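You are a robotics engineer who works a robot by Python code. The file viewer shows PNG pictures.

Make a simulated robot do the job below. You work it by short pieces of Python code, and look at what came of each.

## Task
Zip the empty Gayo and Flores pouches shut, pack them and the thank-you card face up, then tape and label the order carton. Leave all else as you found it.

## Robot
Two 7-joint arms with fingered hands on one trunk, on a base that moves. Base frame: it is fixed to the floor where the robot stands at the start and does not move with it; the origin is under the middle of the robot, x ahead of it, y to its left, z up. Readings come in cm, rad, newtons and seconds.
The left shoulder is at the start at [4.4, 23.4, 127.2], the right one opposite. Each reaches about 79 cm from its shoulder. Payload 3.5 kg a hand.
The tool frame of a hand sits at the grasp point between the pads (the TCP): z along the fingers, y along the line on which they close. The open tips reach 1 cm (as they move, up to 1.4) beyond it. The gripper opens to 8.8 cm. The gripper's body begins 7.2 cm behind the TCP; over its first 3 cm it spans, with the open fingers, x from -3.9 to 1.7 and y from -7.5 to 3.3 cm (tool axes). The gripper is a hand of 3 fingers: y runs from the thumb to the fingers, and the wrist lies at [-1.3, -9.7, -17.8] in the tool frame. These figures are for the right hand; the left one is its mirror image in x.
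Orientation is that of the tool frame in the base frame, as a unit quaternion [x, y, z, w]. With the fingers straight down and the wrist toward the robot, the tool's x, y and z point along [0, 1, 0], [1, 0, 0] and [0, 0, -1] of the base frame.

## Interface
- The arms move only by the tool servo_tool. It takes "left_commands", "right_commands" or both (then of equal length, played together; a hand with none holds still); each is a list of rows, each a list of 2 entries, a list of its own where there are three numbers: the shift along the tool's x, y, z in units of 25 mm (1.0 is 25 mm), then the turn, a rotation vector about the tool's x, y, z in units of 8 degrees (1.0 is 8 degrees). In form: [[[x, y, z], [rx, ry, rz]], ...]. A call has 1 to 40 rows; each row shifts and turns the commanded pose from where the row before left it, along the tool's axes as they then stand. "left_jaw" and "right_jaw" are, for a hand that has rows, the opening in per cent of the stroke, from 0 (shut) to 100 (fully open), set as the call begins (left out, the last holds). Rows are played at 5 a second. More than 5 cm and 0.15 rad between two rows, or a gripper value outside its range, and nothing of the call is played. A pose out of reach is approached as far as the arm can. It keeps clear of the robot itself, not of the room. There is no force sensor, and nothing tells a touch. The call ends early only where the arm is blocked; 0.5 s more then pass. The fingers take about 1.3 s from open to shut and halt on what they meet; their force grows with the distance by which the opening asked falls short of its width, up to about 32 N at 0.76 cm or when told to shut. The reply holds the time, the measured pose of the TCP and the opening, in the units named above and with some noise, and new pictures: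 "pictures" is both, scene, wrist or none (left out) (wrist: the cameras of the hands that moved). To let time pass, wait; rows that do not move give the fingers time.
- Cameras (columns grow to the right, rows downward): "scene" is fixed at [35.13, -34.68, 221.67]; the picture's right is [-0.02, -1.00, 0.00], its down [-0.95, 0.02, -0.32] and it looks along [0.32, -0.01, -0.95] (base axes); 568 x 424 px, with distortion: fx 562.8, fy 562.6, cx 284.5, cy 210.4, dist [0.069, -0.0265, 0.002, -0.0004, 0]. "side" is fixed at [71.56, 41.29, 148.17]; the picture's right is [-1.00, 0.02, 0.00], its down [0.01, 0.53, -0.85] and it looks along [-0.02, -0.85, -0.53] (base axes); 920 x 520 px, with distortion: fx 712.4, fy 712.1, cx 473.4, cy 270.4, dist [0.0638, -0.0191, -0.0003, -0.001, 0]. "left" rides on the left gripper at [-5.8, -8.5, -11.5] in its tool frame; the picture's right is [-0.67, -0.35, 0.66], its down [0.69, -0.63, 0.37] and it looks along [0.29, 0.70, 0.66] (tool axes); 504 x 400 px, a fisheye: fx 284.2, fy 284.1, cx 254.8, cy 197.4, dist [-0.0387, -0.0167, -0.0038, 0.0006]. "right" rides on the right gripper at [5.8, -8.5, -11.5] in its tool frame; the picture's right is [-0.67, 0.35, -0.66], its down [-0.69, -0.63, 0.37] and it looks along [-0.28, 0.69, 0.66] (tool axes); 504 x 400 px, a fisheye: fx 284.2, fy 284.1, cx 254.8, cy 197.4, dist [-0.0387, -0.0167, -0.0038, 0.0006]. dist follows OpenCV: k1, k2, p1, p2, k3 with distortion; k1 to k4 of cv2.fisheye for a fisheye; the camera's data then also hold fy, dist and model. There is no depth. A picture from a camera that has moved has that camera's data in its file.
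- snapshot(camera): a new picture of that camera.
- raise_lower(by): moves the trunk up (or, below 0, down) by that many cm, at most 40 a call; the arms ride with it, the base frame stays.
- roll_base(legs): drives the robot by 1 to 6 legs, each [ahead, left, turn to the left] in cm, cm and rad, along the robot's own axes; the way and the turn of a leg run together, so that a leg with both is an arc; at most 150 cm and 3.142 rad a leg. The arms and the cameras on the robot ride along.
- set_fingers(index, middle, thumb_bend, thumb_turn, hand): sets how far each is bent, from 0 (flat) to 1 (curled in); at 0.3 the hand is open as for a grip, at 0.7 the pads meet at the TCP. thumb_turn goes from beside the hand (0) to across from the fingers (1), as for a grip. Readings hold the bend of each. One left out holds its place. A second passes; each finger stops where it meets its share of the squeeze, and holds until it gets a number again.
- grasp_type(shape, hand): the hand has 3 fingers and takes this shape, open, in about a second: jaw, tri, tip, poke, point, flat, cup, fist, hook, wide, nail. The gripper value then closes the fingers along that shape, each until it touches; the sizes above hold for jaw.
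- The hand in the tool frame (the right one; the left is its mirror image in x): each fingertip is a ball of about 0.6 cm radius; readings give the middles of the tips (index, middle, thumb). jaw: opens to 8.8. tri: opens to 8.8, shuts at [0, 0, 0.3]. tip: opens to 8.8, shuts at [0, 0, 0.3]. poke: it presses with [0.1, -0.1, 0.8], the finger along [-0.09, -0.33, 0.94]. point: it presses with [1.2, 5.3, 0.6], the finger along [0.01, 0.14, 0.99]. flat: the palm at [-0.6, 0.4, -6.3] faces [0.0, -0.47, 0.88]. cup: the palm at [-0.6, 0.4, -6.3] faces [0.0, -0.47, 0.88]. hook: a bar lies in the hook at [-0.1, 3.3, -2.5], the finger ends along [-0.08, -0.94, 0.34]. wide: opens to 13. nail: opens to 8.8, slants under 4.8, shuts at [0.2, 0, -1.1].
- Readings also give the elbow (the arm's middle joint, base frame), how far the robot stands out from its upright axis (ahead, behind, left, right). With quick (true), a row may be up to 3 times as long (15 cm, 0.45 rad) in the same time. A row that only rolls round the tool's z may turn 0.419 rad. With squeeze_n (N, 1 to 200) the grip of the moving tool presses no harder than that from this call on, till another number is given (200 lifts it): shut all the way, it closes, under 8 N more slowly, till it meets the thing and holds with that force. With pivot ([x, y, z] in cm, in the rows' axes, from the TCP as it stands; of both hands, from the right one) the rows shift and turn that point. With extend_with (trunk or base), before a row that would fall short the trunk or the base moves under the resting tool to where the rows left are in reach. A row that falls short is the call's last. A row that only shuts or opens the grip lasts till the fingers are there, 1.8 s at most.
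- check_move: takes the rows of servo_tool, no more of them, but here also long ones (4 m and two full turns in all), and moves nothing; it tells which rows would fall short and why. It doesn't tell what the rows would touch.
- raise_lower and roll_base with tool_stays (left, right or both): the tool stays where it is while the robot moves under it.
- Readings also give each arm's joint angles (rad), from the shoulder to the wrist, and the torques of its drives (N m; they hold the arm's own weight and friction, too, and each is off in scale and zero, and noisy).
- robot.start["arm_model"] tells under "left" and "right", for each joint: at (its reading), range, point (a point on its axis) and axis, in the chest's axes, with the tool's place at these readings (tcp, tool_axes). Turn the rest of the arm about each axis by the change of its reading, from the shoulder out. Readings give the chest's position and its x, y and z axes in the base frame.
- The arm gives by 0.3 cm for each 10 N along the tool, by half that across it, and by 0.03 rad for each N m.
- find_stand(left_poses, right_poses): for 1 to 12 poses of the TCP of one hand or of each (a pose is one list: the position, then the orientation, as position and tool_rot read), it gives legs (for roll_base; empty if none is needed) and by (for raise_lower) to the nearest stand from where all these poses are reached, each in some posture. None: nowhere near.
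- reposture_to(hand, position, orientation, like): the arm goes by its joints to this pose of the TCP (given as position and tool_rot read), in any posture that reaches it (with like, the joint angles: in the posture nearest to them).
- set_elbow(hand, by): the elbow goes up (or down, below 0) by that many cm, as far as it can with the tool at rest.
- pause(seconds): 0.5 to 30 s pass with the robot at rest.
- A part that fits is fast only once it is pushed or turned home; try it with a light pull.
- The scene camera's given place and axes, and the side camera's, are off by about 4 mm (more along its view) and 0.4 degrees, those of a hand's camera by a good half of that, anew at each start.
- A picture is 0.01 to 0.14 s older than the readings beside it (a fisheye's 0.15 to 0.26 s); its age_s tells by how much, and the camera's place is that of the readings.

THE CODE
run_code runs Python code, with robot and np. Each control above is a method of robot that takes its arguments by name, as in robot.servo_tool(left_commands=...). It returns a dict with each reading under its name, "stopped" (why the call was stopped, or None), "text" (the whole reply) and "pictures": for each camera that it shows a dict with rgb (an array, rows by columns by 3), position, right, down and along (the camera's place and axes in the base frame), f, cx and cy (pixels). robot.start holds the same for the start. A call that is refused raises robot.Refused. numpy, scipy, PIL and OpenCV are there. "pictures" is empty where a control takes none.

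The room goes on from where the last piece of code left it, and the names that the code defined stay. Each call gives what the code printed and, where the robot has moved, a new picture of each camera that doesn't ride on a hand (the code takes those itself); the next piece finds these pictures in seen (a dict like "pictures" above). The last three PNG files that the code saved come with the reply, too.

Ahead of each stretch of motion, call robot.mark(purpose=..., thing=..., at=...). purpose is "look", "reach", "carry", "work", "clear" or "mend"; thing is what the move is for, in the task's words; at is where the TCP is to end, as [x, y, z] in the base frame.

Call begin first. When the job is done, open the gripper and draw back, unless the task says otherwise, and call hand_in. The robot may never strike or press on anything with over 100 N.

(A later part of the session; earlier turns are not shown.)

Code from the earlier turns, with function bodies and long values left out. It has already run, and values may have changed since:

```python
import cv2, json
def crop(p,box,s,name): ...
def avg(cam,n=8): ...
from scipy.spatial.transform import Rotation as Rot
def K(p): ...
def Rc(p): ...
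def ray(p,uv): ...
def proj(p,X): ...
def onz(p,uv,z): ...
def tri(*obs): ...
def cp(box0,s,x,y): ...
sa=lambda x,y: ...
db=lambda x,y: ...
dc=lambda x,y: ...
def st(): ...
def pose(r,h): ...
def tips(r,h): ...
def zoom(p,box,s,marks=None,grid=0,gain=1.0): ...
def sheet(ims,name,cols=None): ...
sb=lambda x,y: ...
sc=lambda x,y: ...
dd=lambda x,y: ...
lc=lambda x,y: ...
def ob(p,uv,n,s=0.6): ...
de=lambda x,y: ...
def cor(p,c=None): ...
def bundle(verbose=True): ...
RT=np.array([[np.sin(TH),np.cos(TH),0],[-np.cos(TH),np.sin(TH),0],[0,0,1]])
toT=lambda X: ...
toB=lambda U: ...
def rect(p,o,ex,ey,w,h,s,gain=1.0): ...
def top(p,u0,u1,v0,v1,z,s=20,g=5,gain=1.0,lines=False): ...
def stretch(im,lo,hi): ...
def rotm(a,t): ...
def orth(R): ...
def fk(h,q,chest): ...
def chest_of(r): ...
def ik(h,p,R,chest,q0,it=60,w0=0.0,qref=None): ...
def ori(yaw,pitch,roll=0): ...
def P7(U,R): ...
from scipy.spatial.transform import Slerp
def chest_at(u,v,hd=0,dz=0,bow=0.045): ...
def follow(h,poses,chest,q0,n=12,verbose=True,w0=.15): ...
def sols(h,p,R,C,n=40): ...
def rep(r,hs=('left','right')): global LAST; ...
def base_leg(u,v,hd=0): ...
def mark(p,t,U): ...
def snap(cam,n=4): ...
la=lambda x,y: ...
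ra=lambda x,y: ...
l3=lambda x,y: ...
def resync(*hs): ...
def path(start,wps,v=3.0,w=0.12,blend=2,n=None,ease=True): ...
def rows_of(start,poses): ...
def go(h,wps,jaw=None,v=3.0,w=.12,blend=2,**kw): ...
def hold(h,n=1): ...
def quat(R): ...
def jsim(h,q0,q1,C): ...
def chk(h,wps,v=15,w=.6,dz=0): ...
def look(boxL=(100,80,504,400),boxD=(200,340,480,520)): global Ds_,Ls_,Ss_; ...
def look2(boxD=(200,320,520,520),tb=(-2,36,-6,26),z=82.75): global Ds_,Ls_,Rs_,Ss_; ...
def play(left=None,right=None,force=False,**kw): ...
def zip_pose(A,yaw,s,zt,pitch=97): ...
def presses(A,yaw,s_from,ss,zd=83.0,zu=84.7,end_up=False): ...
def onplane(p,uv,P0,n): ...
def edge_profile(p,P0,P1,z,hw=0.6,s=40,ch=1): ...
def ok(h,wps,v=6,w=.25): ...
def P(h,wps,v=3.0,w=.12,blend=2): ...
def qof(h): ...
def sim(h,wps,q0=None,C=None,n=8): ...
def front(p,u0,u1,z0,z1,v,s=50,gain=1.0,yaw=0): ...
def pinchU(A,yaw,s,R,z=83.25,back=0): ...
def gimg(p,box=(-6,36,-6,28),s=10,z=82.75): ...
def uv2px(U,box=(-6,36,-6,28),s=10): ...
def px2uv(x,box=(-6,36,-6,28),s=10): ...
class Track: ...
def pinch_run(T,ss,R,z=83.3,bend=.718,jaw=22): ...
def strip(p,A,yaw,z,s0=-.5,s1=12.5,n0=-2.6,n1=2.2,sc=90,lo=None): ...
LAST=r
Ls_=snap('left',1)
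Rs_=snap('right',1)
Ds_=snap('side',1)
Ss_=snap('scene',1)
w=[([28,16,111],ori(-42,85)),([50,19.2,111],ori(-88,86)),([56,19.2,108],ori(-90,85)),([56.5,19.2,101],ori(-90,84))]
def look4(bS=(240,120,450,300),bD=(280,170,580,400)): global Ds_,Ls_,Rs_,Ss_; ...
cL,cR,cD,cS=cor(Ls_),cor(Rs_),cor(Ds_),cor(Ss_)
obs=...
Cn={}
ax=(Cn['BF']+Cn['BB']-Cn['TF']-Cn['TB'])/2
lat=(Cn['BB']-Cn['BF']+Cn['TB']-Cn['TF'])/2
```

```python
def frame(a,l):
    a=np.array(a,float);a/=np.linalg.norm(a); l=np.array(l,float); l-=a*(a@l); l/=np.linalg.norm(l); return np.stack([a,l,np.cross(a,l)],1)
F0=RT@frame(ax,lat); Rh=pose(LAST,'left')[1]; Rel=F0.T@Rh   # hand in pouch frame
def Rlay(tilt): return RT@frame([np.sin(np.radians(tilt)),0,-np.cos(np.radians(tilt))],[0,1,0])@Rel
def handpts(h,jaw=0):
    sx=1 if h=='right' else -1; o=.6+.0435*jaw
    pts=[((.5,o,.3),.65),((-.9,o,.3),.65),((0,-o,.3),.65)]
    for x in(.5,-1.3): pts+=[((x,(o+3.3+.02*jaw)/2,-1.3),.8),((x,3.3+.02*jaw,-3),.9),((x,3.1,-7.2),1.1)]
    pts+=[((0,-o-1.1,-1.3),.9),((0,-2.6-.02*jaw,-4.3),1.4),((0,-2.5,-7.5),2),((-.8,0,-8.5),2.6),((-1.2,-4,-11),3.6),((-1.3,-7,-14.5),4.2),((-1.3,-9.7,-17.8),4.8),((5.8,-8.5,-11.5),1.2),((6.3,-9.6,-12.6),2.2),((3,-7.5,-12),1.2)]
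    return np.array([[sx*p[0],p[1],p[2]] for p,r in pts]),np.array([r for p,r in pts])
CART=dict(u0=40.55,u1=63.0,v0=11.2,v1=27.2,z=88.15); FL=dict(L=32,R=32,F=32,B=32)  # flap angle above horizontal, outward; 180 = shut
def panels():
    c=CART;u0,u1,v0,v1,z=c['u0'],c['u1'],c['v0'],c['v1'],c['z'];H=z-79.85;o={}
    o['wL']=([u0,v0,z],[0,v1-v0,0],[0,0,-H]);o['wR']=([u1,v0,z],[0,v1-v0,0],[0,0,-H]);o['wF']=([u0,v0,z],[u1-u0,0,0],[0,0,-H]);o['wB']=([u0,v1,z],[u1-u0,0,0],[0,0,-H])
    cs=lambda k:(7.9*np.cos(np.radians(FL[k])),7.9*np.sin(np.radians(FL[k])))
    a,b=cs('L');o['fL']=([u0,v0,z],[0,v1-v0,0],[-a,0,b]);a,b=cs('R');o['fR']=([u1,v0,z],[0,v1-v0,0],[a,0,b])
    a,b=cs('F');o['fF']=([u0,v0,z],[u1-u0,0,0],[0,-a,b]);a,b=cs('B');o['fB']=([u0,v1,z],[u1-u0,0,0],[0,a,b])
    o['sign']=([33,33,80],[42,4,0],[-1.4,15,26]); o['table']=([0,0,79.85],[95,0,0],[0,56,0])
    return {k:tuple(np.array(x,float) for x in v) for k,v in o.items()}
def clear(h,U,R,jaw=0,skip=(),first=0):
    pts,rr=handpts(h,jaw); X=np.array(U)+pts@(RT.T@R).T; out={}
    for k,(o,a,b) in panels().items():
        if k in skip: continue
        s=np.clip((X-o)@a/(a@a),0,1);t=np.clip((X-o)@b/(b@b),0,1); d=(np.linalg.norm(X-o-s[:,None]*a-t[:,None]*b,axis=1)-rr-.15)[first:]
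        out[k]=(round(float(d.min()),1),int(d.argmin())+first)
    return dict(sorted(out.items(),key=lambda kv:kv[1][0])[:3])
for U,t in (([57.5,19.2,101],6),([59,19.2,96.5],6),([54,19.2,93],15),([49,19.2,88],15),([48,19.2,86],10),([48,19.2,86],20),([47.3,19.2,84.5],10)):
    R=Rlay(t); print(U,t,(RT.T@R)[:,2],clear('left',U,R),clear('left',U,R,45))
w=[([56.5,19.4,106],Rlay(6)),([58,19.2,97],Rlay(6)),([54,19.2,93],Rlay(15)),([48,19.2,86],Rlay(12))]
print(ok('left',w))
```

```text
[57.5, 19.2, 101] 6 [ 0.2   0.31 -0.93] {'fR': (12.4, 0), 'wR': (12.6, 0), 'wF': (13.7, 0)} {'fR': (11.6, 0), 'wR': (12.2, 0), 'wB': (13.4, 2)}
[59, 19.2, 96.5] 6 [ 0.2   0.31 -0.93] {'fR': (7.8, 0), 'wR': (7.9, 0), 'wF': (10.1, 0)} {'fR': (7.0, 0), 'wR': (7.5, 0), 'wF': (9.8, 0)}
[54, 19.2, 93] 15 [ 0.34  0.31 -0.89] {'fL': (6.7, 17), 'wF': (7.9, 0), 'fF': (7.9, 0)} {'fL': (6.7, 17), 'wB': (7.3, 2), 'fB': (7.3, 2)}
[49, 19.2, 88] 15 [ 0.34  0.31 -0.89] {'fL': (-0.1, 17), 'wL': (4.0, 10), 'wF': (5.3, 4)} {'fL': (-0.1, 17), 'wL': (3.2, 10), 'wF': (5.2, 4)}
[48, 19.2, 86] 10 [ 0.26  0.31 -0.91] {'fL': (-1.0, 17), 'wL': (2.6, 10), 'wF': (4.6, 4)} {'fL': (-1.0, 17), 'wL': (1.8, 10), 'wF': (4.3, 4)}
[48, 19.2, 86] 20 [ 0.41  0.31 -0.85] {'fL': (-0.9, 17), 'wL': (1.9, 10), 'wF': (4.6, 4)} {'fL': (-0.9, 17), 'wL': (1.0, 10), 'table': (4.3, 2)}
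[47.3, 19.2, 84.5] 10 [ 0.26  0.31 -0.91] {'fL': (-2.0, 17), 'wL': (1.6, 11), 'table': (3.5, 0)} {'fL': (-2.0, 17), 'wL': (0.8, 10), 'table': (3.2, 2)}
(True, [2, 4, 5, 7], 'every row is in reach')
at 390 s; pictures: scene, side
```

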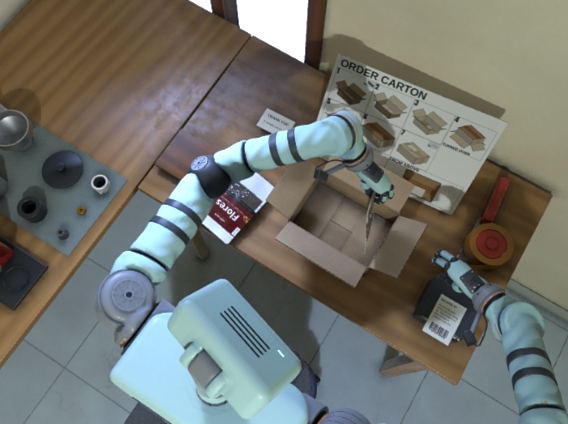

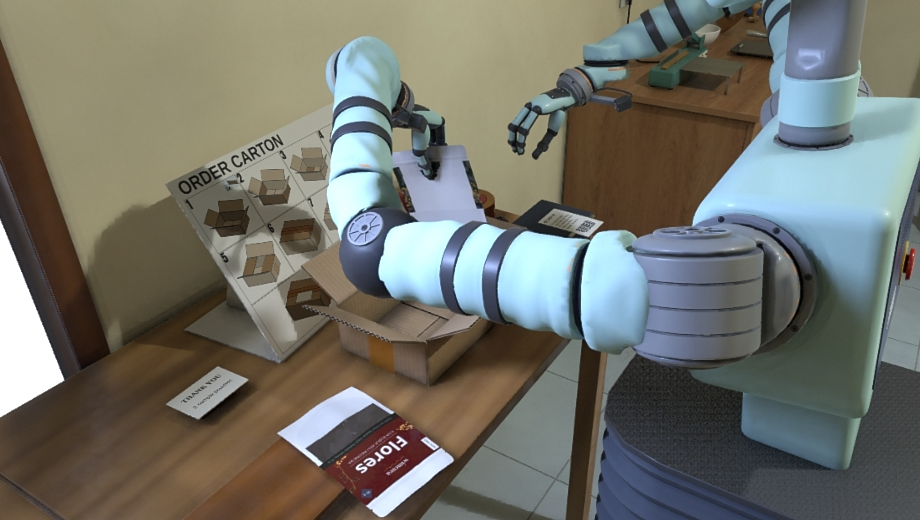

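```python
def bottom(depth=3.7,seed=(325,240)):
    p=snap('left',1); q=cor(p); a=cv2.GaussianBlur(p['rgb'].astype(np.float32),(0,0),1)
    m=((a[...,2]-a[...,0]>3)&(a[...,2]-a[...,1]>5)&(a[...,2]>90)).astype(np.uint8); m=cv2.morphologyEx(m,cv2.MORPH_OPEN,np.ones((3,3)))
    n,lab=cv2.connectedComponents(m); ys,xs=np.nonzero(lab==lab[seed[1],seed[0]]); assert lab[seed[1],seed[0]]>0
    out=[]; T=pose(LAST,'left')[0]; rad=np.hypot(19.3-depth,6); px=[]
    for d in((.97,-.25),(.5,.87)):
        sc=xs*d[0]+ys*d[1]
        if d[1]>0: sc=np.where(xs>290,sc,-1)
        i=sc.argmax(); uv=np.array([xs[i]+d[0],ys[i]+d[1]]); px.append(uv); e=ray(q,uv); o=np.array(q['position'])-T
        b=e@o; t=-b+np.sqrt(b*b-(o@o-rad*rad)); out.append(toT(T+o+e*t))
    return out,px,p
(BF,BB),px,p=bottom(); T=toT(pose(LAST,'left')[0]); print(BF,BB,np.linalg.norm(BF-BB),px)
assert 10<np.linalg.norm(BF-BB)<14
ax=(BF+BB)/2-T; lat=BB-BF; F0=RT@frame(ax,lat); Rel=F0.T@pose(LAST,'left')[1]; print(ax,lat)
R1=Rlay(5); print((RT.T@R1))
r=go('left',[([57.5,19.2,105.8],R1),([58,19.2,104.6],R1)],v=2,w=.15,blend=1,quiet=True)
(BF,BB),px,p=bottom(); T=toT(pose(r,'left')[0]); print(BF,BB,np.linalg.norm(BF-BB))
assert 10<np.linalg.norm(BF-BB)<14
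c=(BF+BB)/2; U=np.array([58+np.clip(59.6-c[0],-3,3),19.2+np.clip(19.2-c[1],-3,3),0]); print(U)
r=go('left',[(U+[0,0,104.3],R1),(U+[0,0,97.3],R1)],v=2.2,blend=1)
(BF,BB),px,p=bottom(); print(BF,BB)
look4(bD=(330,150,580,380))
```

```text
[60.69 11.79 92.49] [57.96 23.12 89.29] 12.084457575124652 [array([408.97, 195.75]), array([350.5 , 298.87])]
[  2.77  -3.54 -14.92] [-2.72 11.33 -3.2 ]
[[ 0.24  0.97  0.07]
 [ 0.94 -0.25  0.23]
 [ 0.24  0.01 -0.97]]
[60.14 12.51 89.52] [60.14 24.67 88.96] 12.173032126542537
[57.46 19.81  0.  ]
t 395.0 stopped: None
  left tcp [57.62 19.73 97.26] z [ 0.07  0.23 -0.97] y [ 0.97 -0.25  0.01] w 0.0 bend [0.71, 0.72, 0.69, 1.0] 
     q [ 1.29  0.37 -0.73  1.36  1.85 -1.56 -0.41] elb [ 25.   2. 106.]
   off left [ 0.16 -0.09 -0.04] [-0.13 -0.12 -0.09]
[56.64 14.42 81.44] [57.47 25.34 81.52]
at 396 s; pictures: scene, side, a.png
```

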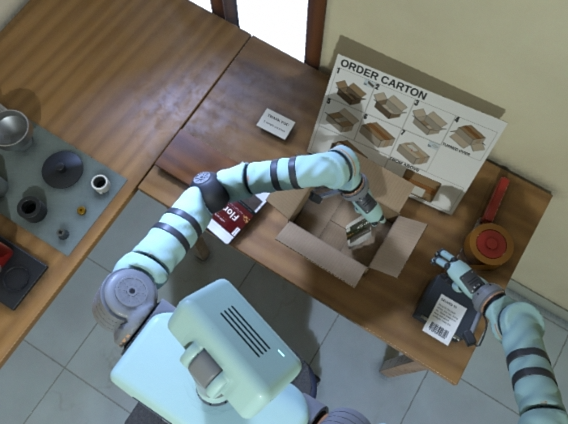

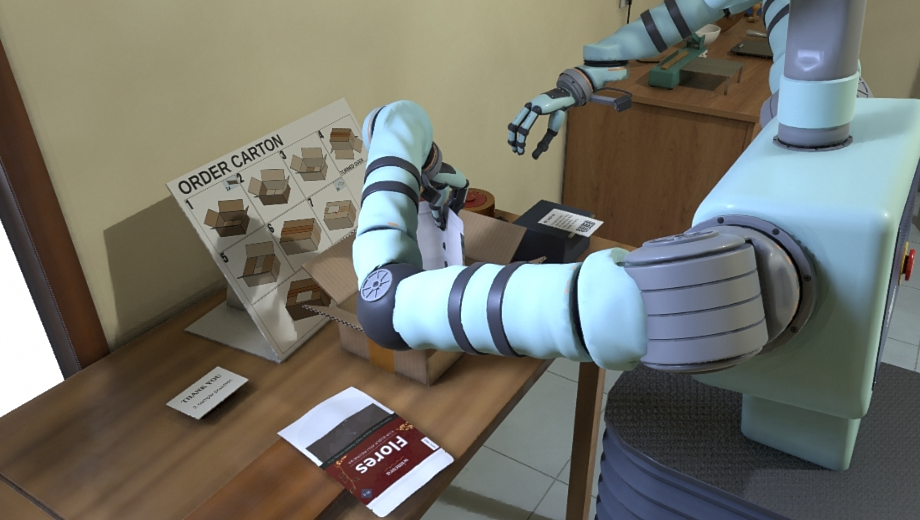

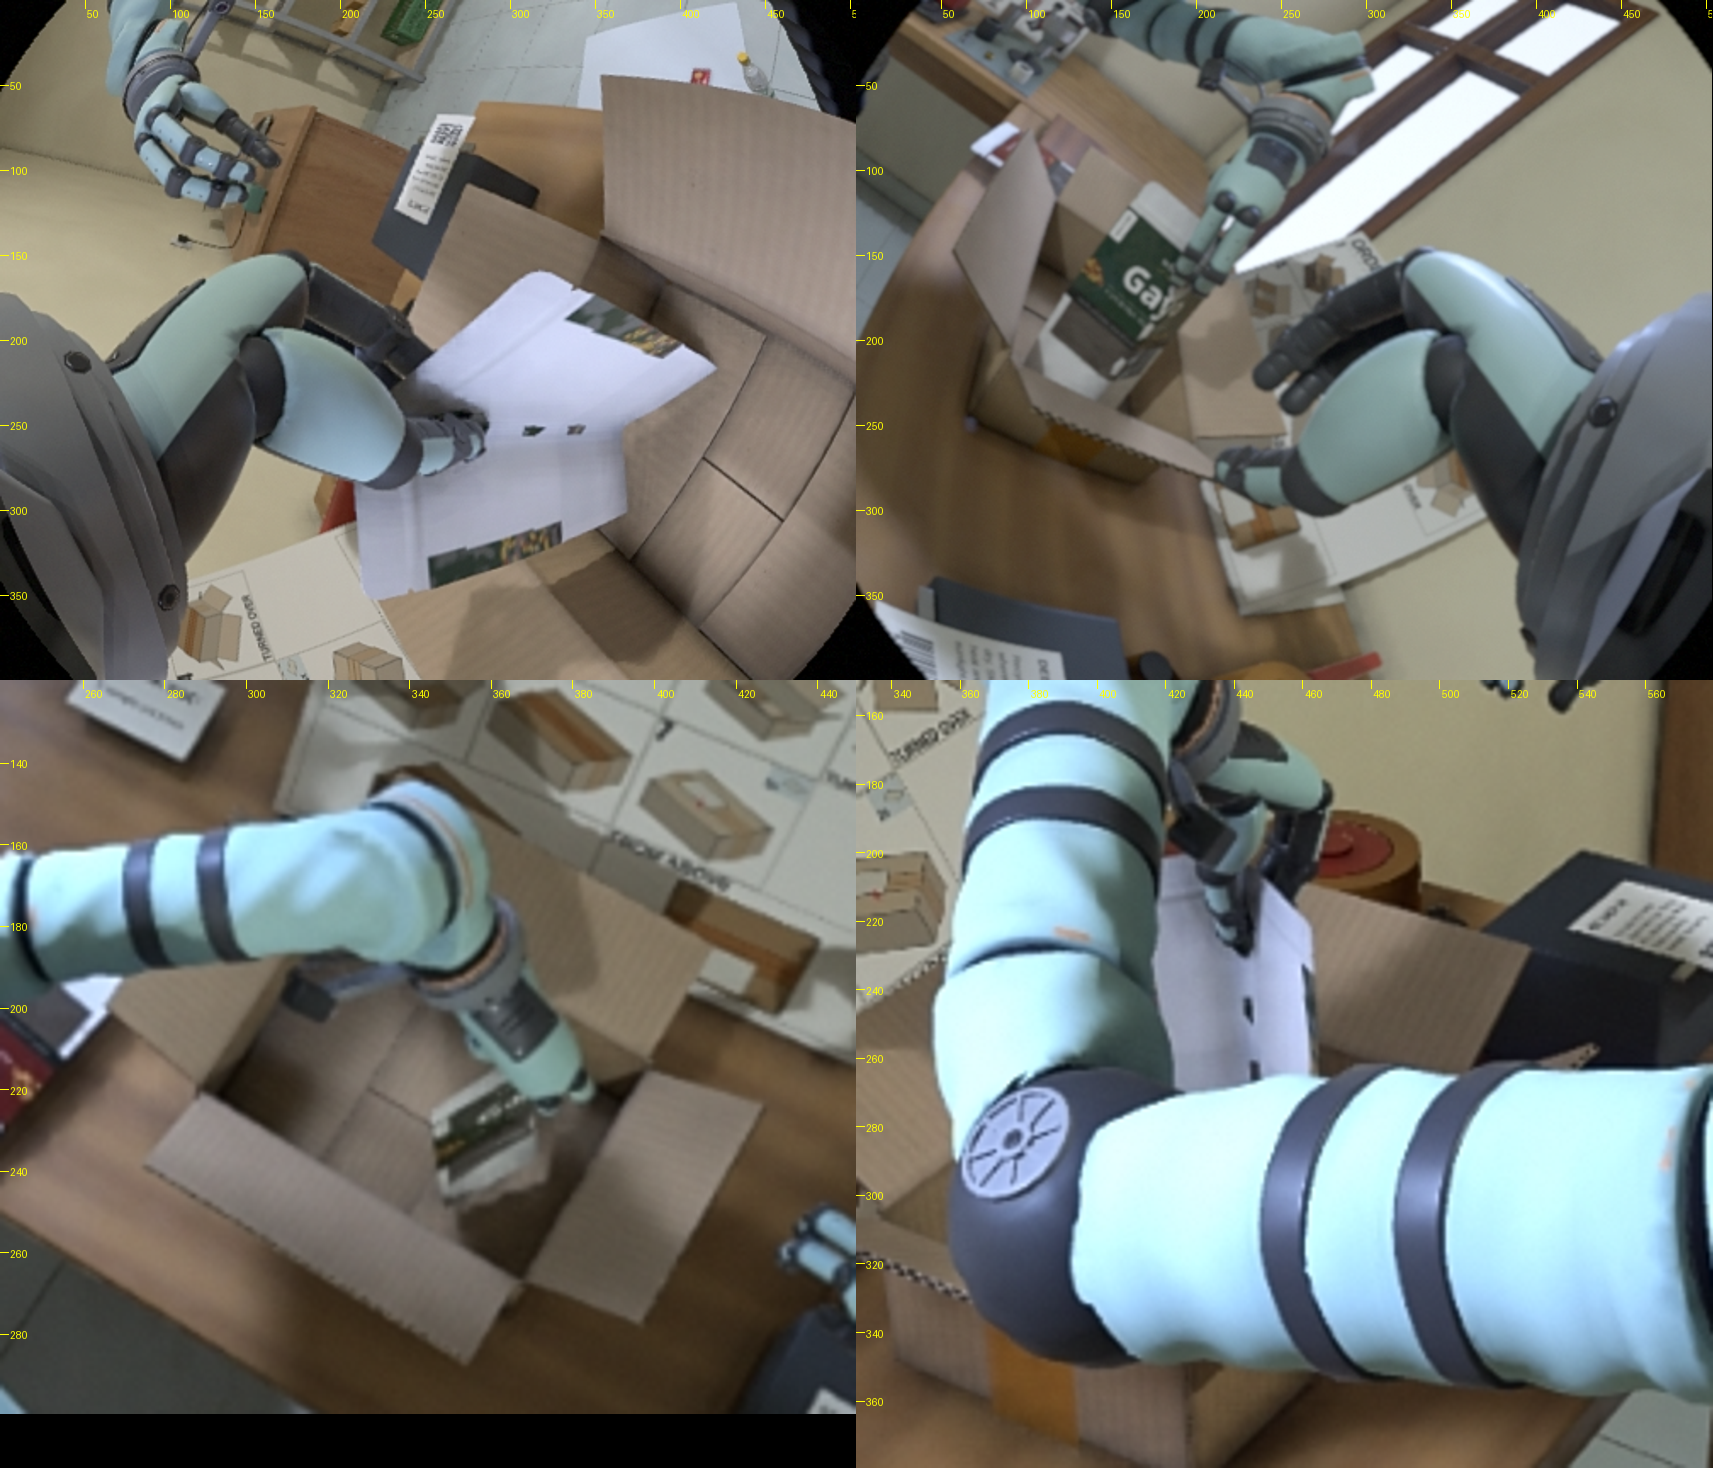

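```python
mark('carry','Gayo pouch',[48,19.2,87])
r=go('left',[([59.3,19.4,97.0],R1),([59,19.4,96.3],R1)],v=1.2,blend=1,quiet=True)
r=robot.set_fingers(hand='left',index=.702,middle=.695,thumb_bend=.70); LAST=r; print(r['left_bend'],np.array(r['left_fingertips']))
look4(bD=(330,150,580,380))
```

```text
[0.69, 0.69, 0.69, 1.0] [[-0.51  0.65  0.39]
 [ 0.97  0.72  0.32]
 [-0.04 -0.67  0.27]]
at 398 s; pictures: scene, side, a.png
```

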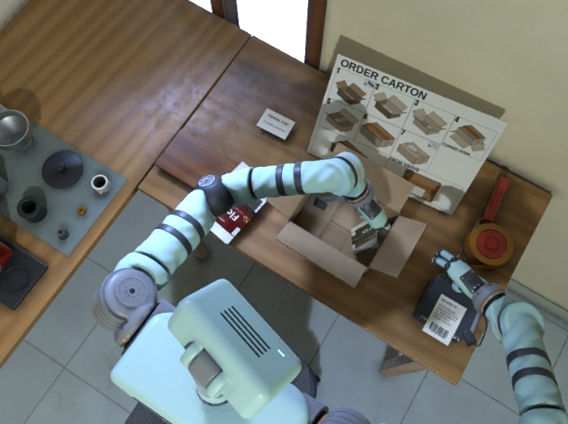

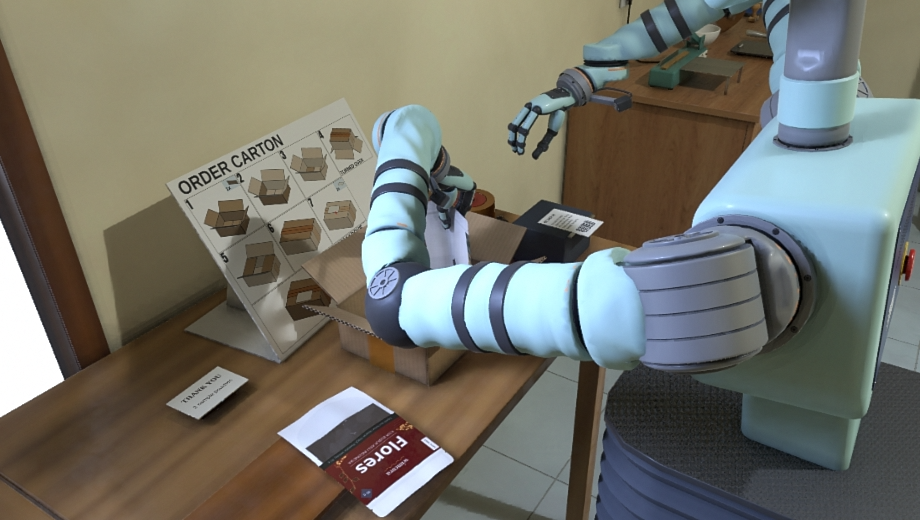

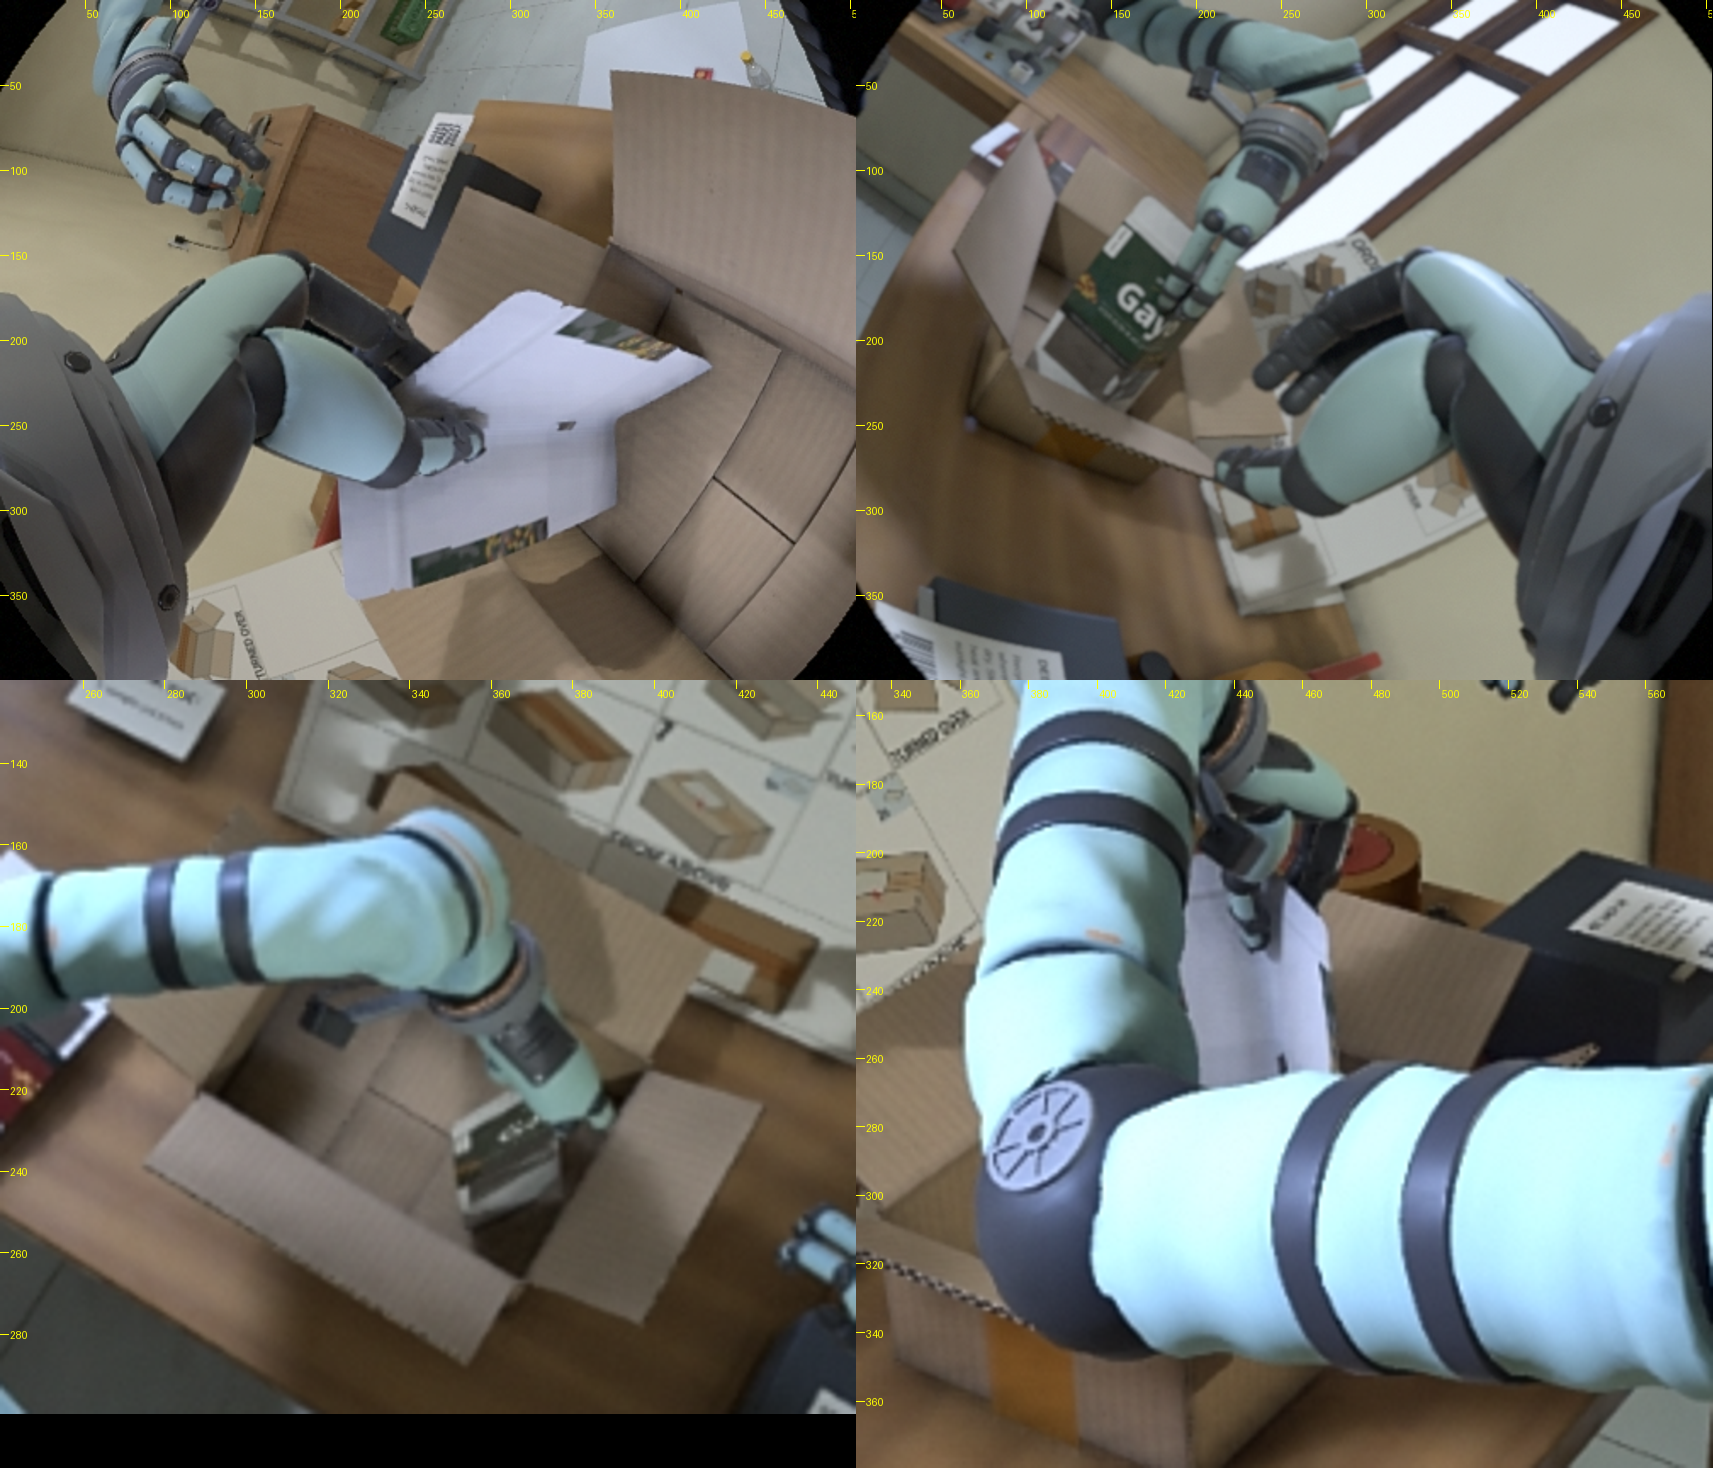

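```python
cL,cR,cD,cS=cor(Ls_),cor(Rs_),cor(Ds_),cor(Ss_)
for k,o in {'BF':[(cL,(418,216)),(cS,(354,253))],'ap':[(cL,(362,246)),(cS,(378,242))],'TF':[(cL,(308,170)),(cR,(173,114))]}.items():
    X,e=tri(*o); print(k,toT(X),e)
print(toT(onz(cL,(362,298),80.9)),toT(onz(cL,(418,216),80.9)),toT(onz(cL,(362,246),80.9)))
def layU(th,h=3.6): t=np.radians(th); return np.array([62.3-15.6*np.sin(t),19.3,80.9+15.6*np.cos(t)+h*np.sin(t)])
for th,ti in((20,15),(40,28),(55,35),(55,45),(65,40),(65,45),(70,45),(70,35)):
    U=layU(th);R=Rlay(ti); print(th,ti,U,clear('left',U,R),clear('left',U,R,45))
print(ok('left',[(layU(20),Rlay(15)),(layU(40),Rlay(28)),(layU(60),Rlay(40))]))
```

```text
BF [58.39 14.48 81.34] [0.3, 0.1]
ap [62.19 20.   81.72] [1.2, 0.5]
TF [55.21 14.17 99.46] [1.5, 0.4]
[59.34 24.37 80.9 ] [58.59 14.53 80.9 ] [62.63 20.1  80.9 ]
20 15 [56.96 19.3  96.79] {'wR': (9.2, 0), 'fR': (9.2, 0), 'wF': (10.4, 0)} {'fR': (8.5, 0), 'wR': (8.6, 0), 'wB': (9.9, 2)}
40 28 [52.27 19.3  95.16] {'fL': (6.4, 17), 'wB': (9.3, 2), 'fF': (9.3, 17)} {'fL': (6.4, 17), 'wB': (8.4, 2), 'fB': (8.4, 2)}
55 35 [49.52 19.3  92.8 ] {'fL': (1.4, 17), 'wL': (6.6, 10), 'fF': (7.6, 17)} {'fL': (1.4, 17), 'wL': (5.5, 9), 'wB': (7.0, 2)}
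55 45 [49.52 19.3  92.8 ] {'fL': (-1.3, 17), 'wL': (5.7, 10), 'fF': (6.3, 17)} {'fL': (-1.3, 17), 'wL': (4.9, 10), 'fF': (6.3, 17)}
65 40 [48.16 19.3  90.76] {'fL': (-1.0, 16), 'wL': (3.7, 10), 'wF': (6.8, 16)} {'fL': (-1.0, 16), 'wL': (2.9, 10), 'wB': (6.4, 9)}
65 45 [48.16 19.3  90.76] {'fL': (-0.6, 16), 'wL': (3.3, 10), 'wF': (6.3, 16)} {'fL': (-0.6, 16), 'wL': (2.5, 10), 'wF': (6.3, 16)}
70 45 [47.64 19.3  89.62] {'fL': (-1.3, 18), 'wL': (2.1, 10), 'wF': (6.4, 16)} {'fL': (-1.3, 18), 'wL': (1.2, 10), 'wB': (6.2, 9)}
70 35 [47.64 19.3  89.62] {'fL': (-0.9, 16), 'wL': (2.9, 10), 'wF': (6.6, 3)} {'fL': (-0.9, 16), 'wL': (2.1, 10), 'wB': (6.3, 9)}
(True, [1, 2, 3], 'every row is in reach')
at 399 s; pictures: scene, side
```

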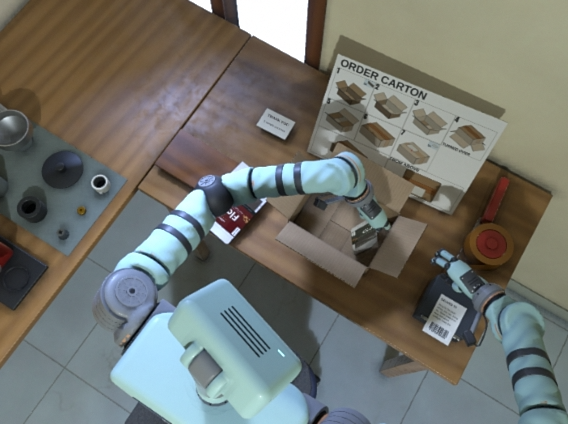

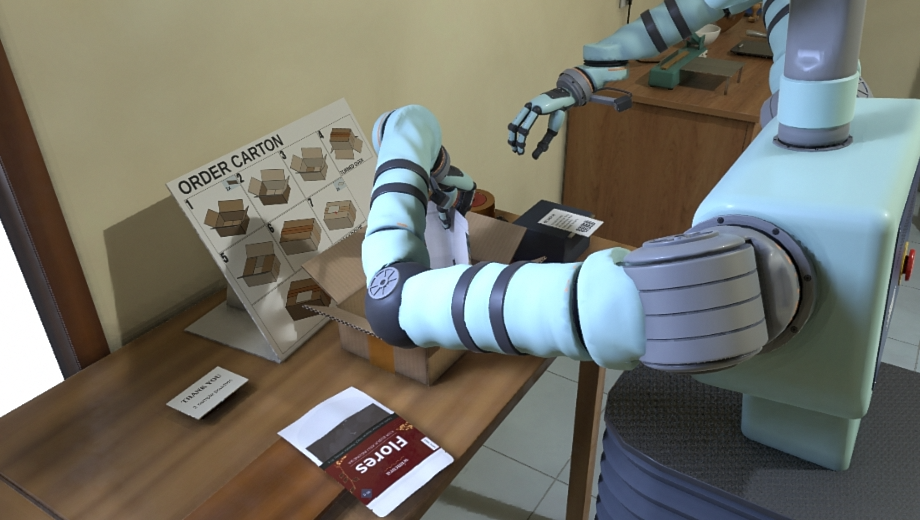

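```python
R2=ori(-95,55); U2=layU(60)
print(clear('left',U2,R2),clear('left',U2,R2,45),clear('left',U2+[-3.5,0,1.2],R2,45))
Rm=Slerp([0,1],Rot.from_matrix([Rlay(27),ori(-95,63)]))(.5).as_matrix()
r=go('left',[(layU(20),Rlay(15)),(layU(40),Rm),(U2,R2)],v=1.5,w=.08)
look4(bD=(280,170,580,400))
```

```text
{'fL': (2.0, 17), 'wL': (5.2, 10), 'wB': (7.2, 1)} {'fL': (2.0, 17), 'wL': (4.2, 9), 'wB': (7.0, 9)} {'fL': (2.7, 9), 'wL': (2.9, 9), 'wB': (7.4, 9)}
t 401.0 stopped: None
  left tcp [48.97 19.47 91.64] z [ 0.58 -0.05 -0.81] y [ 0.81 -0.07  0.58] w 0.0 bend [0.69, 0.69, 0.69, 1.0] 
     q [ 0.89  0.44 -0.42  1.26  2.29 -1.5  -0.79] elb [19. -4. 97.]
   off left [ 0.18  0.17 -0.18] [-0.15 -0.44 -0.17]
at 402 s; pictures: scene, side, a.png
```

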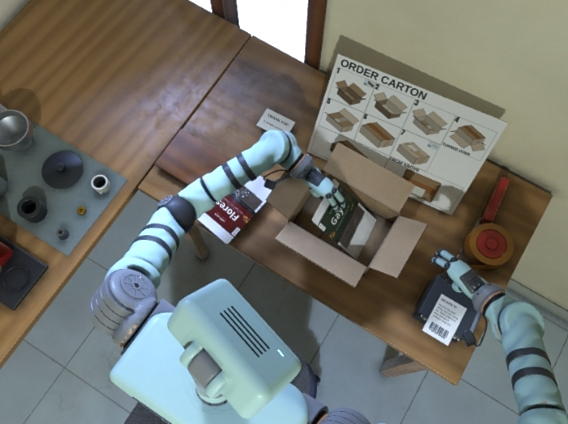

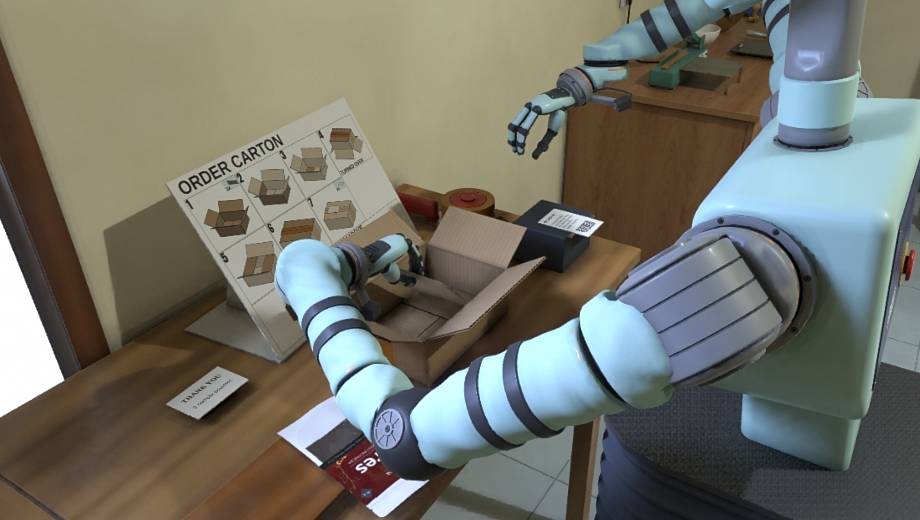

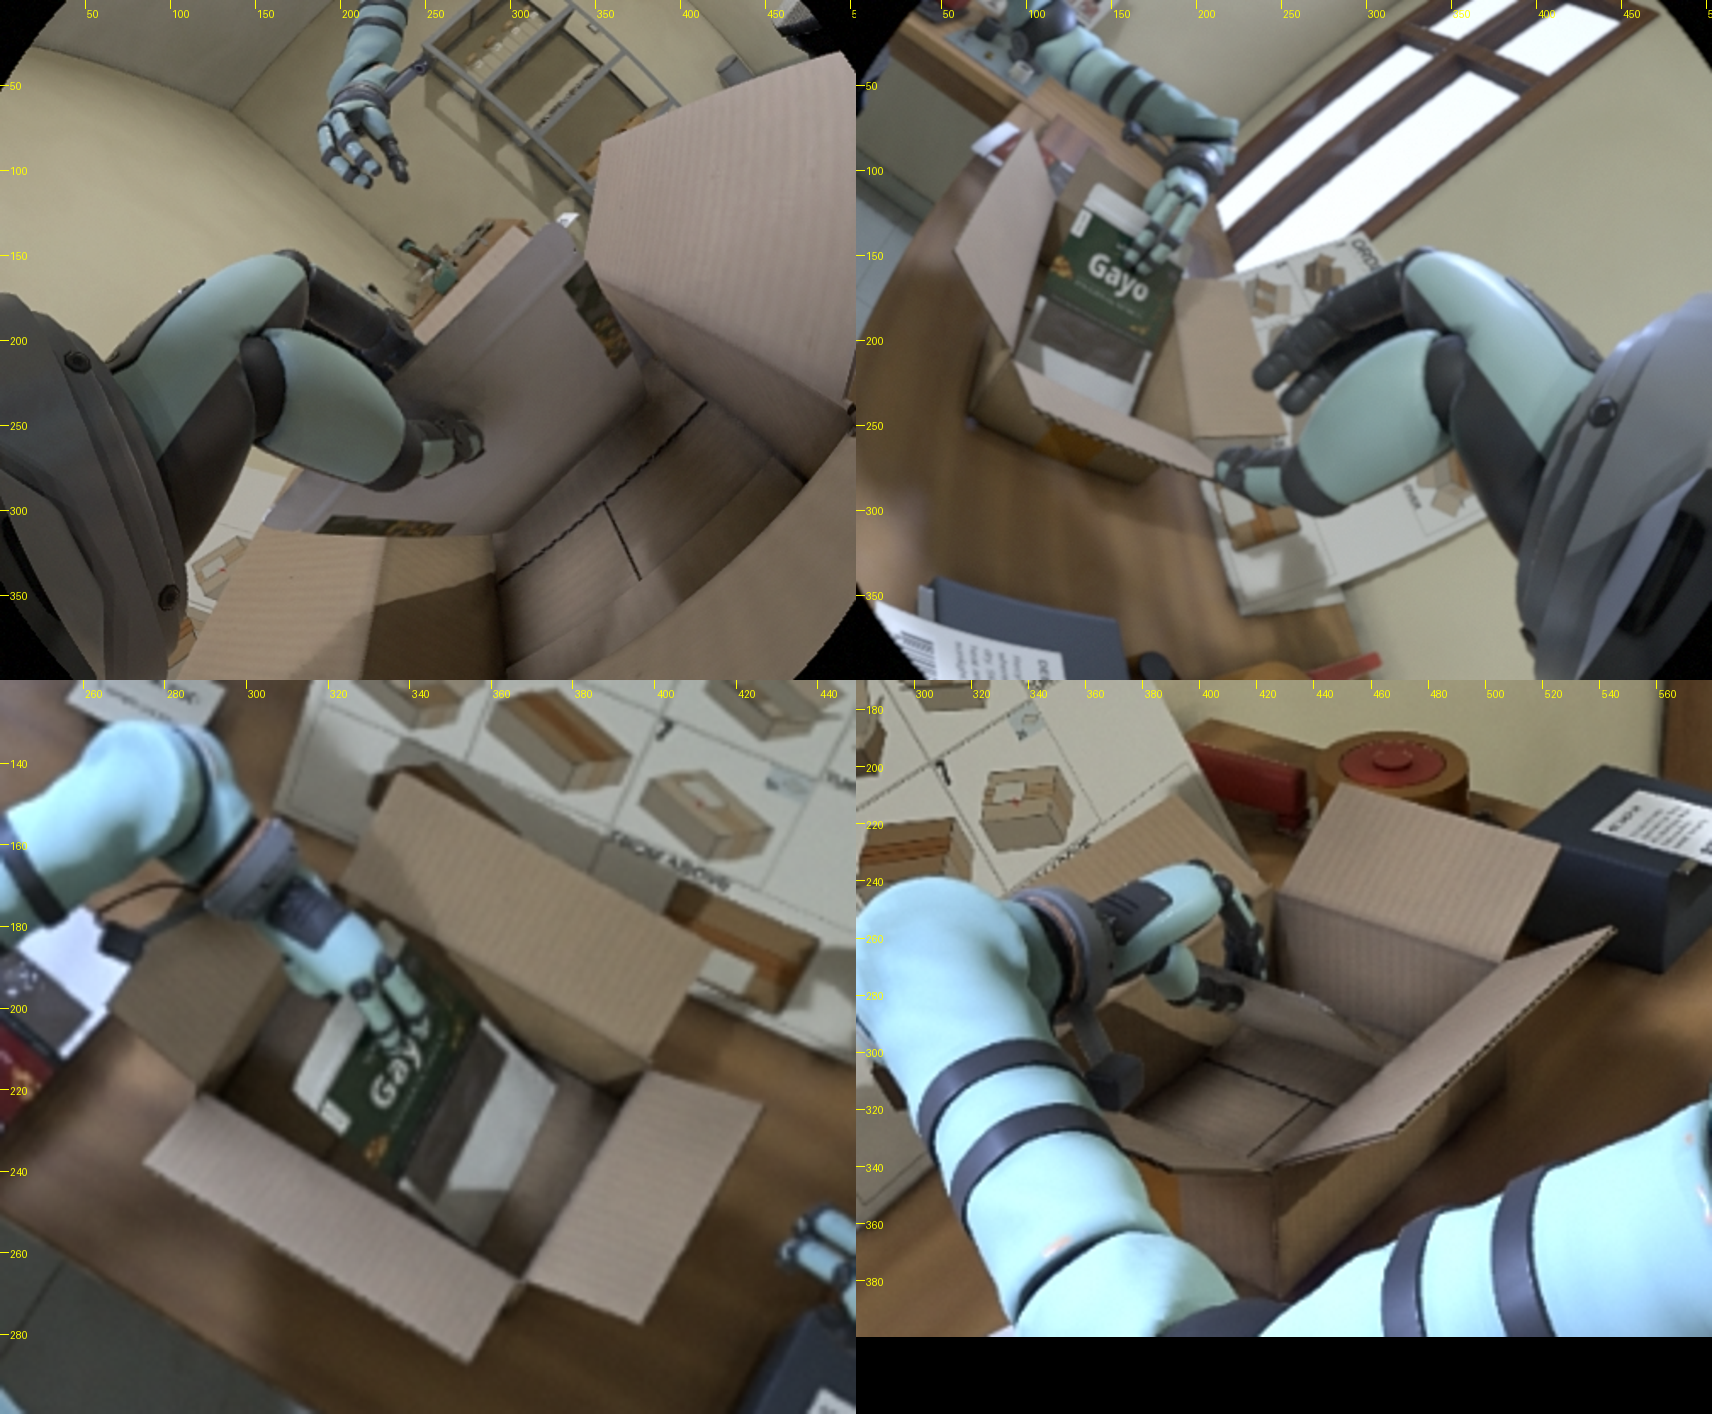

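```python
for U,p in (([48.6,19.3,87.3],74),([48.6,19.3,87.3],80),([48.6,19.3,86.3],80),([48.6,19.3,88.3],70)):
    print(U,p,clear('left',U,ori(-92,p)),clear('left',U,ori(-92,p),45))
r=go('left',[([48.8,19.3,87.6],ori(-92,75))],v=1.2,w=.08)
look4(bD=(280,170,580,400))
```

```text
[48.6, 19.3, 87.3] 74 {'fL': (2.4, 17), 'wL': (3.5, 10), 'wB': (5.8, 6)} {'fL': (2.4, 17), 'wL': (2.7, 10), 'table': (5.7, 2)}
[48.6, 19.3, 87.3] 80 {'wL': (4.0, 10), 'fL': (4.0, 10), 'wB': (5.8, 6)} {'wL': (3.2, 9), 'fL': (3.2, 9), 'wB': (5.8, 6)}
[48.6, 19.3, 86.3] 80 {'fL': (3.2, 17), 'wL': (3.6, 10), 'table': (5.3, 2)} {'wL': (2.7, 10), 'fL': (2.7, 10), 'table': (4.9, 2)}
[48.6, 19.3, 88.3] 70 {'fL': (2.3, 17), 'wL': (3.7, 10), 'wB': (6.0, 6)} {'fL': (2.3, 17), 'wL': (2.9, 10), 'wB': (6.2, 6)}
t 405.7 stopped: None
  left tcp [49.02 19.33 87.45] z [ 0.26 -0.01 -0.96] y [ 0.96 -0.03  0.26] w 0.0 bend [0.69, 0.68, 0.69, 1.0] 
     q [ 0.96  0.48 -0.6   1.33  1.98 -1.44 -0.57] elb [19. -2. 99.]
   off left [ 0.22  0.03 -0.15] [-0.13 -0.22  0.12]
at 406 s; pictures: scene, side, a.png
```

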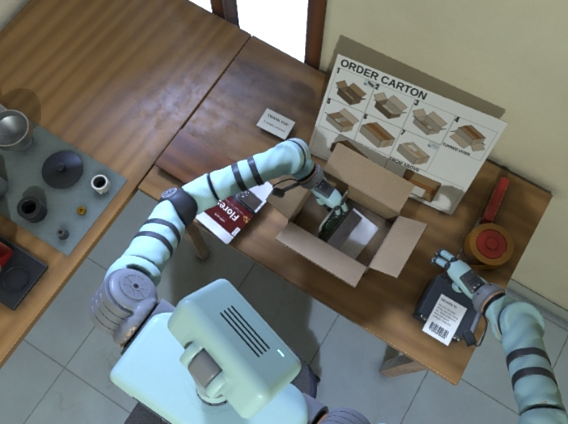

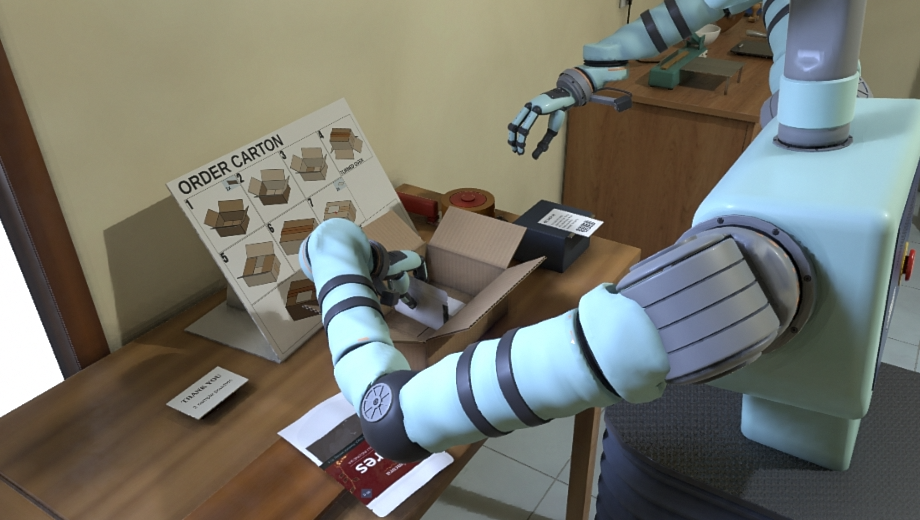

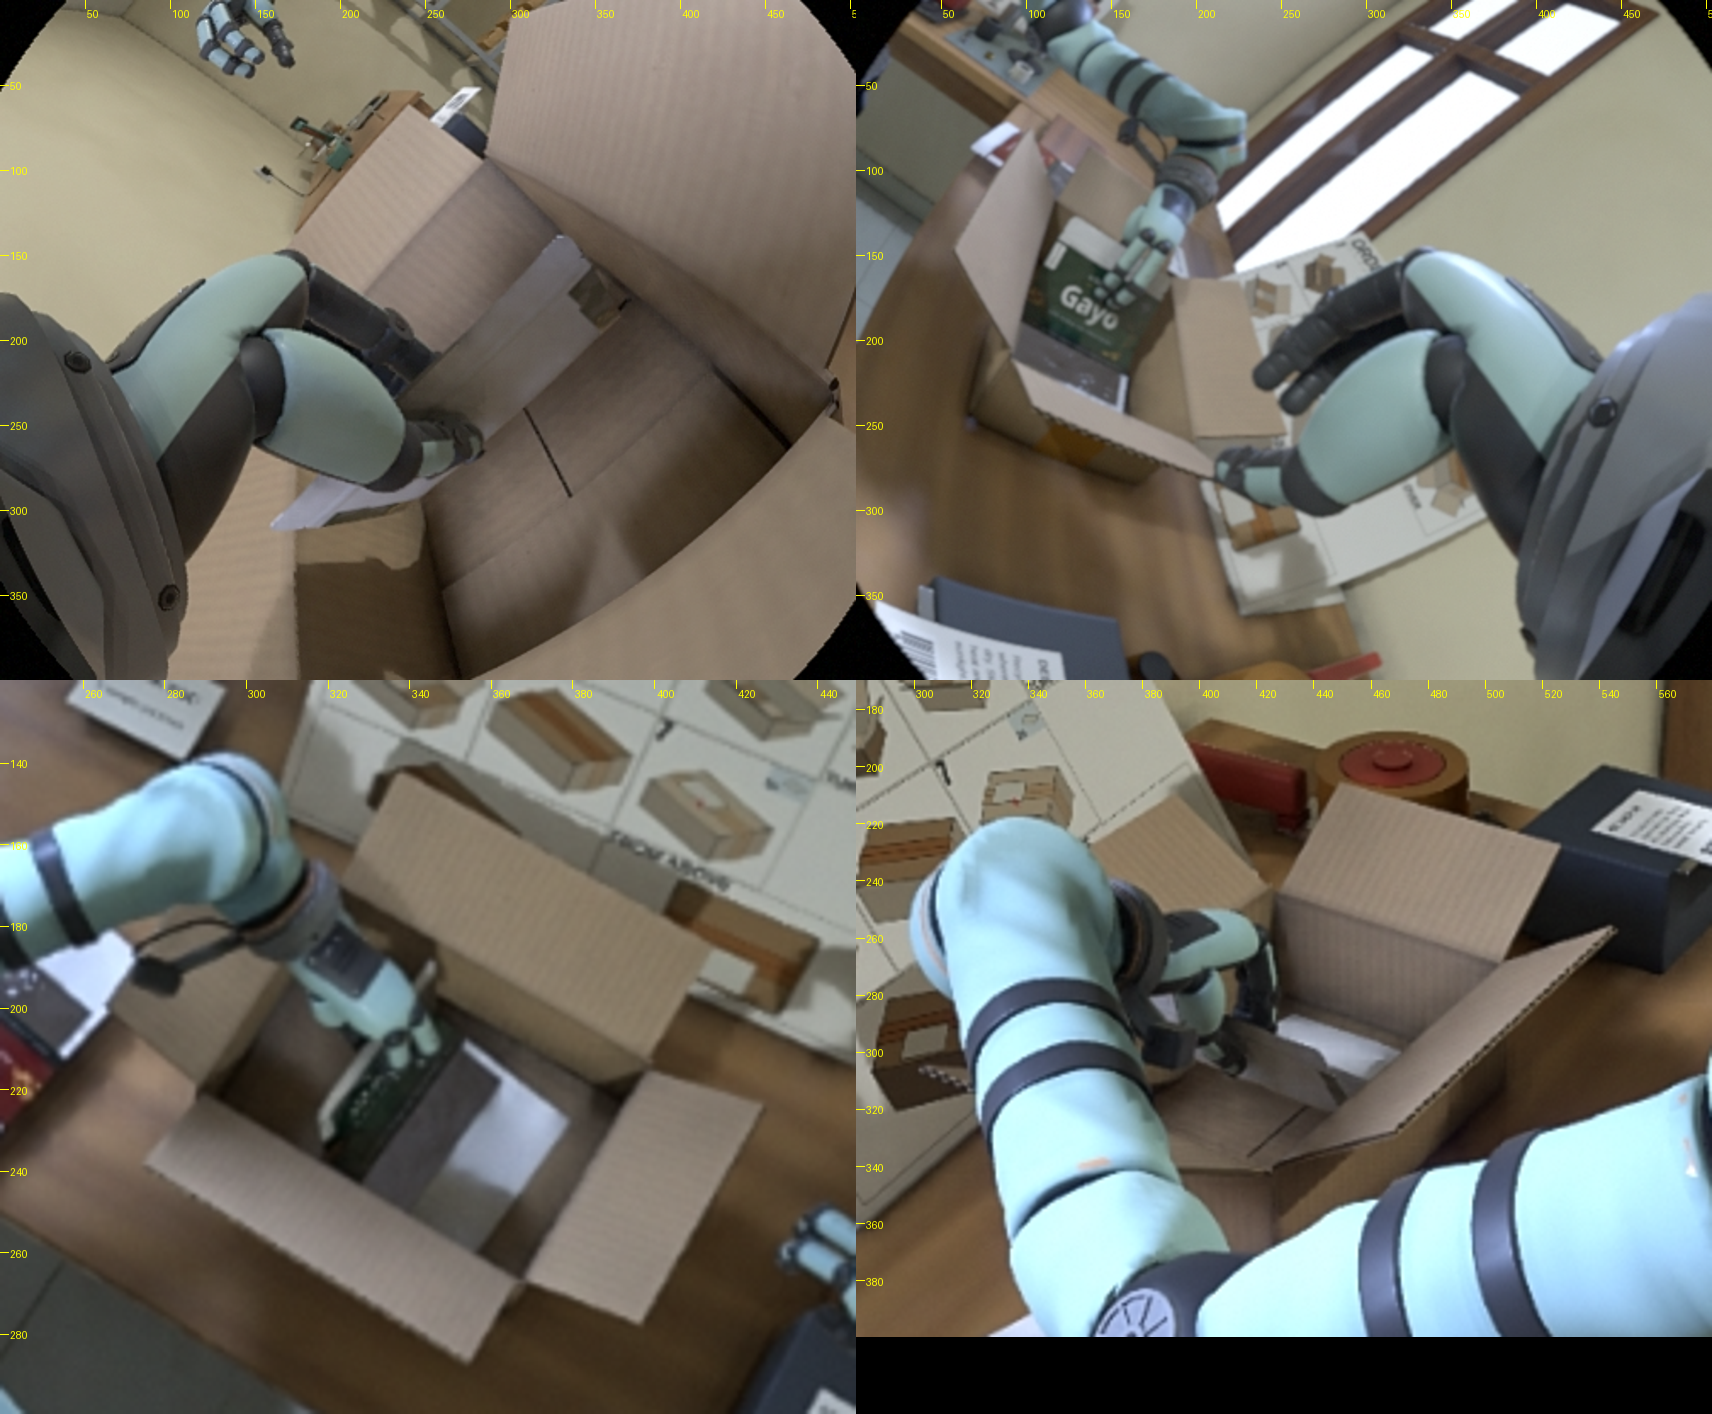

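```python
Ss_=snap('scene',3); sheet([top(Ss_,36,68,6,32,80.9,40,gain=1.5)],'b.png')
```

```text
at 407 s; pictures: b.png
```

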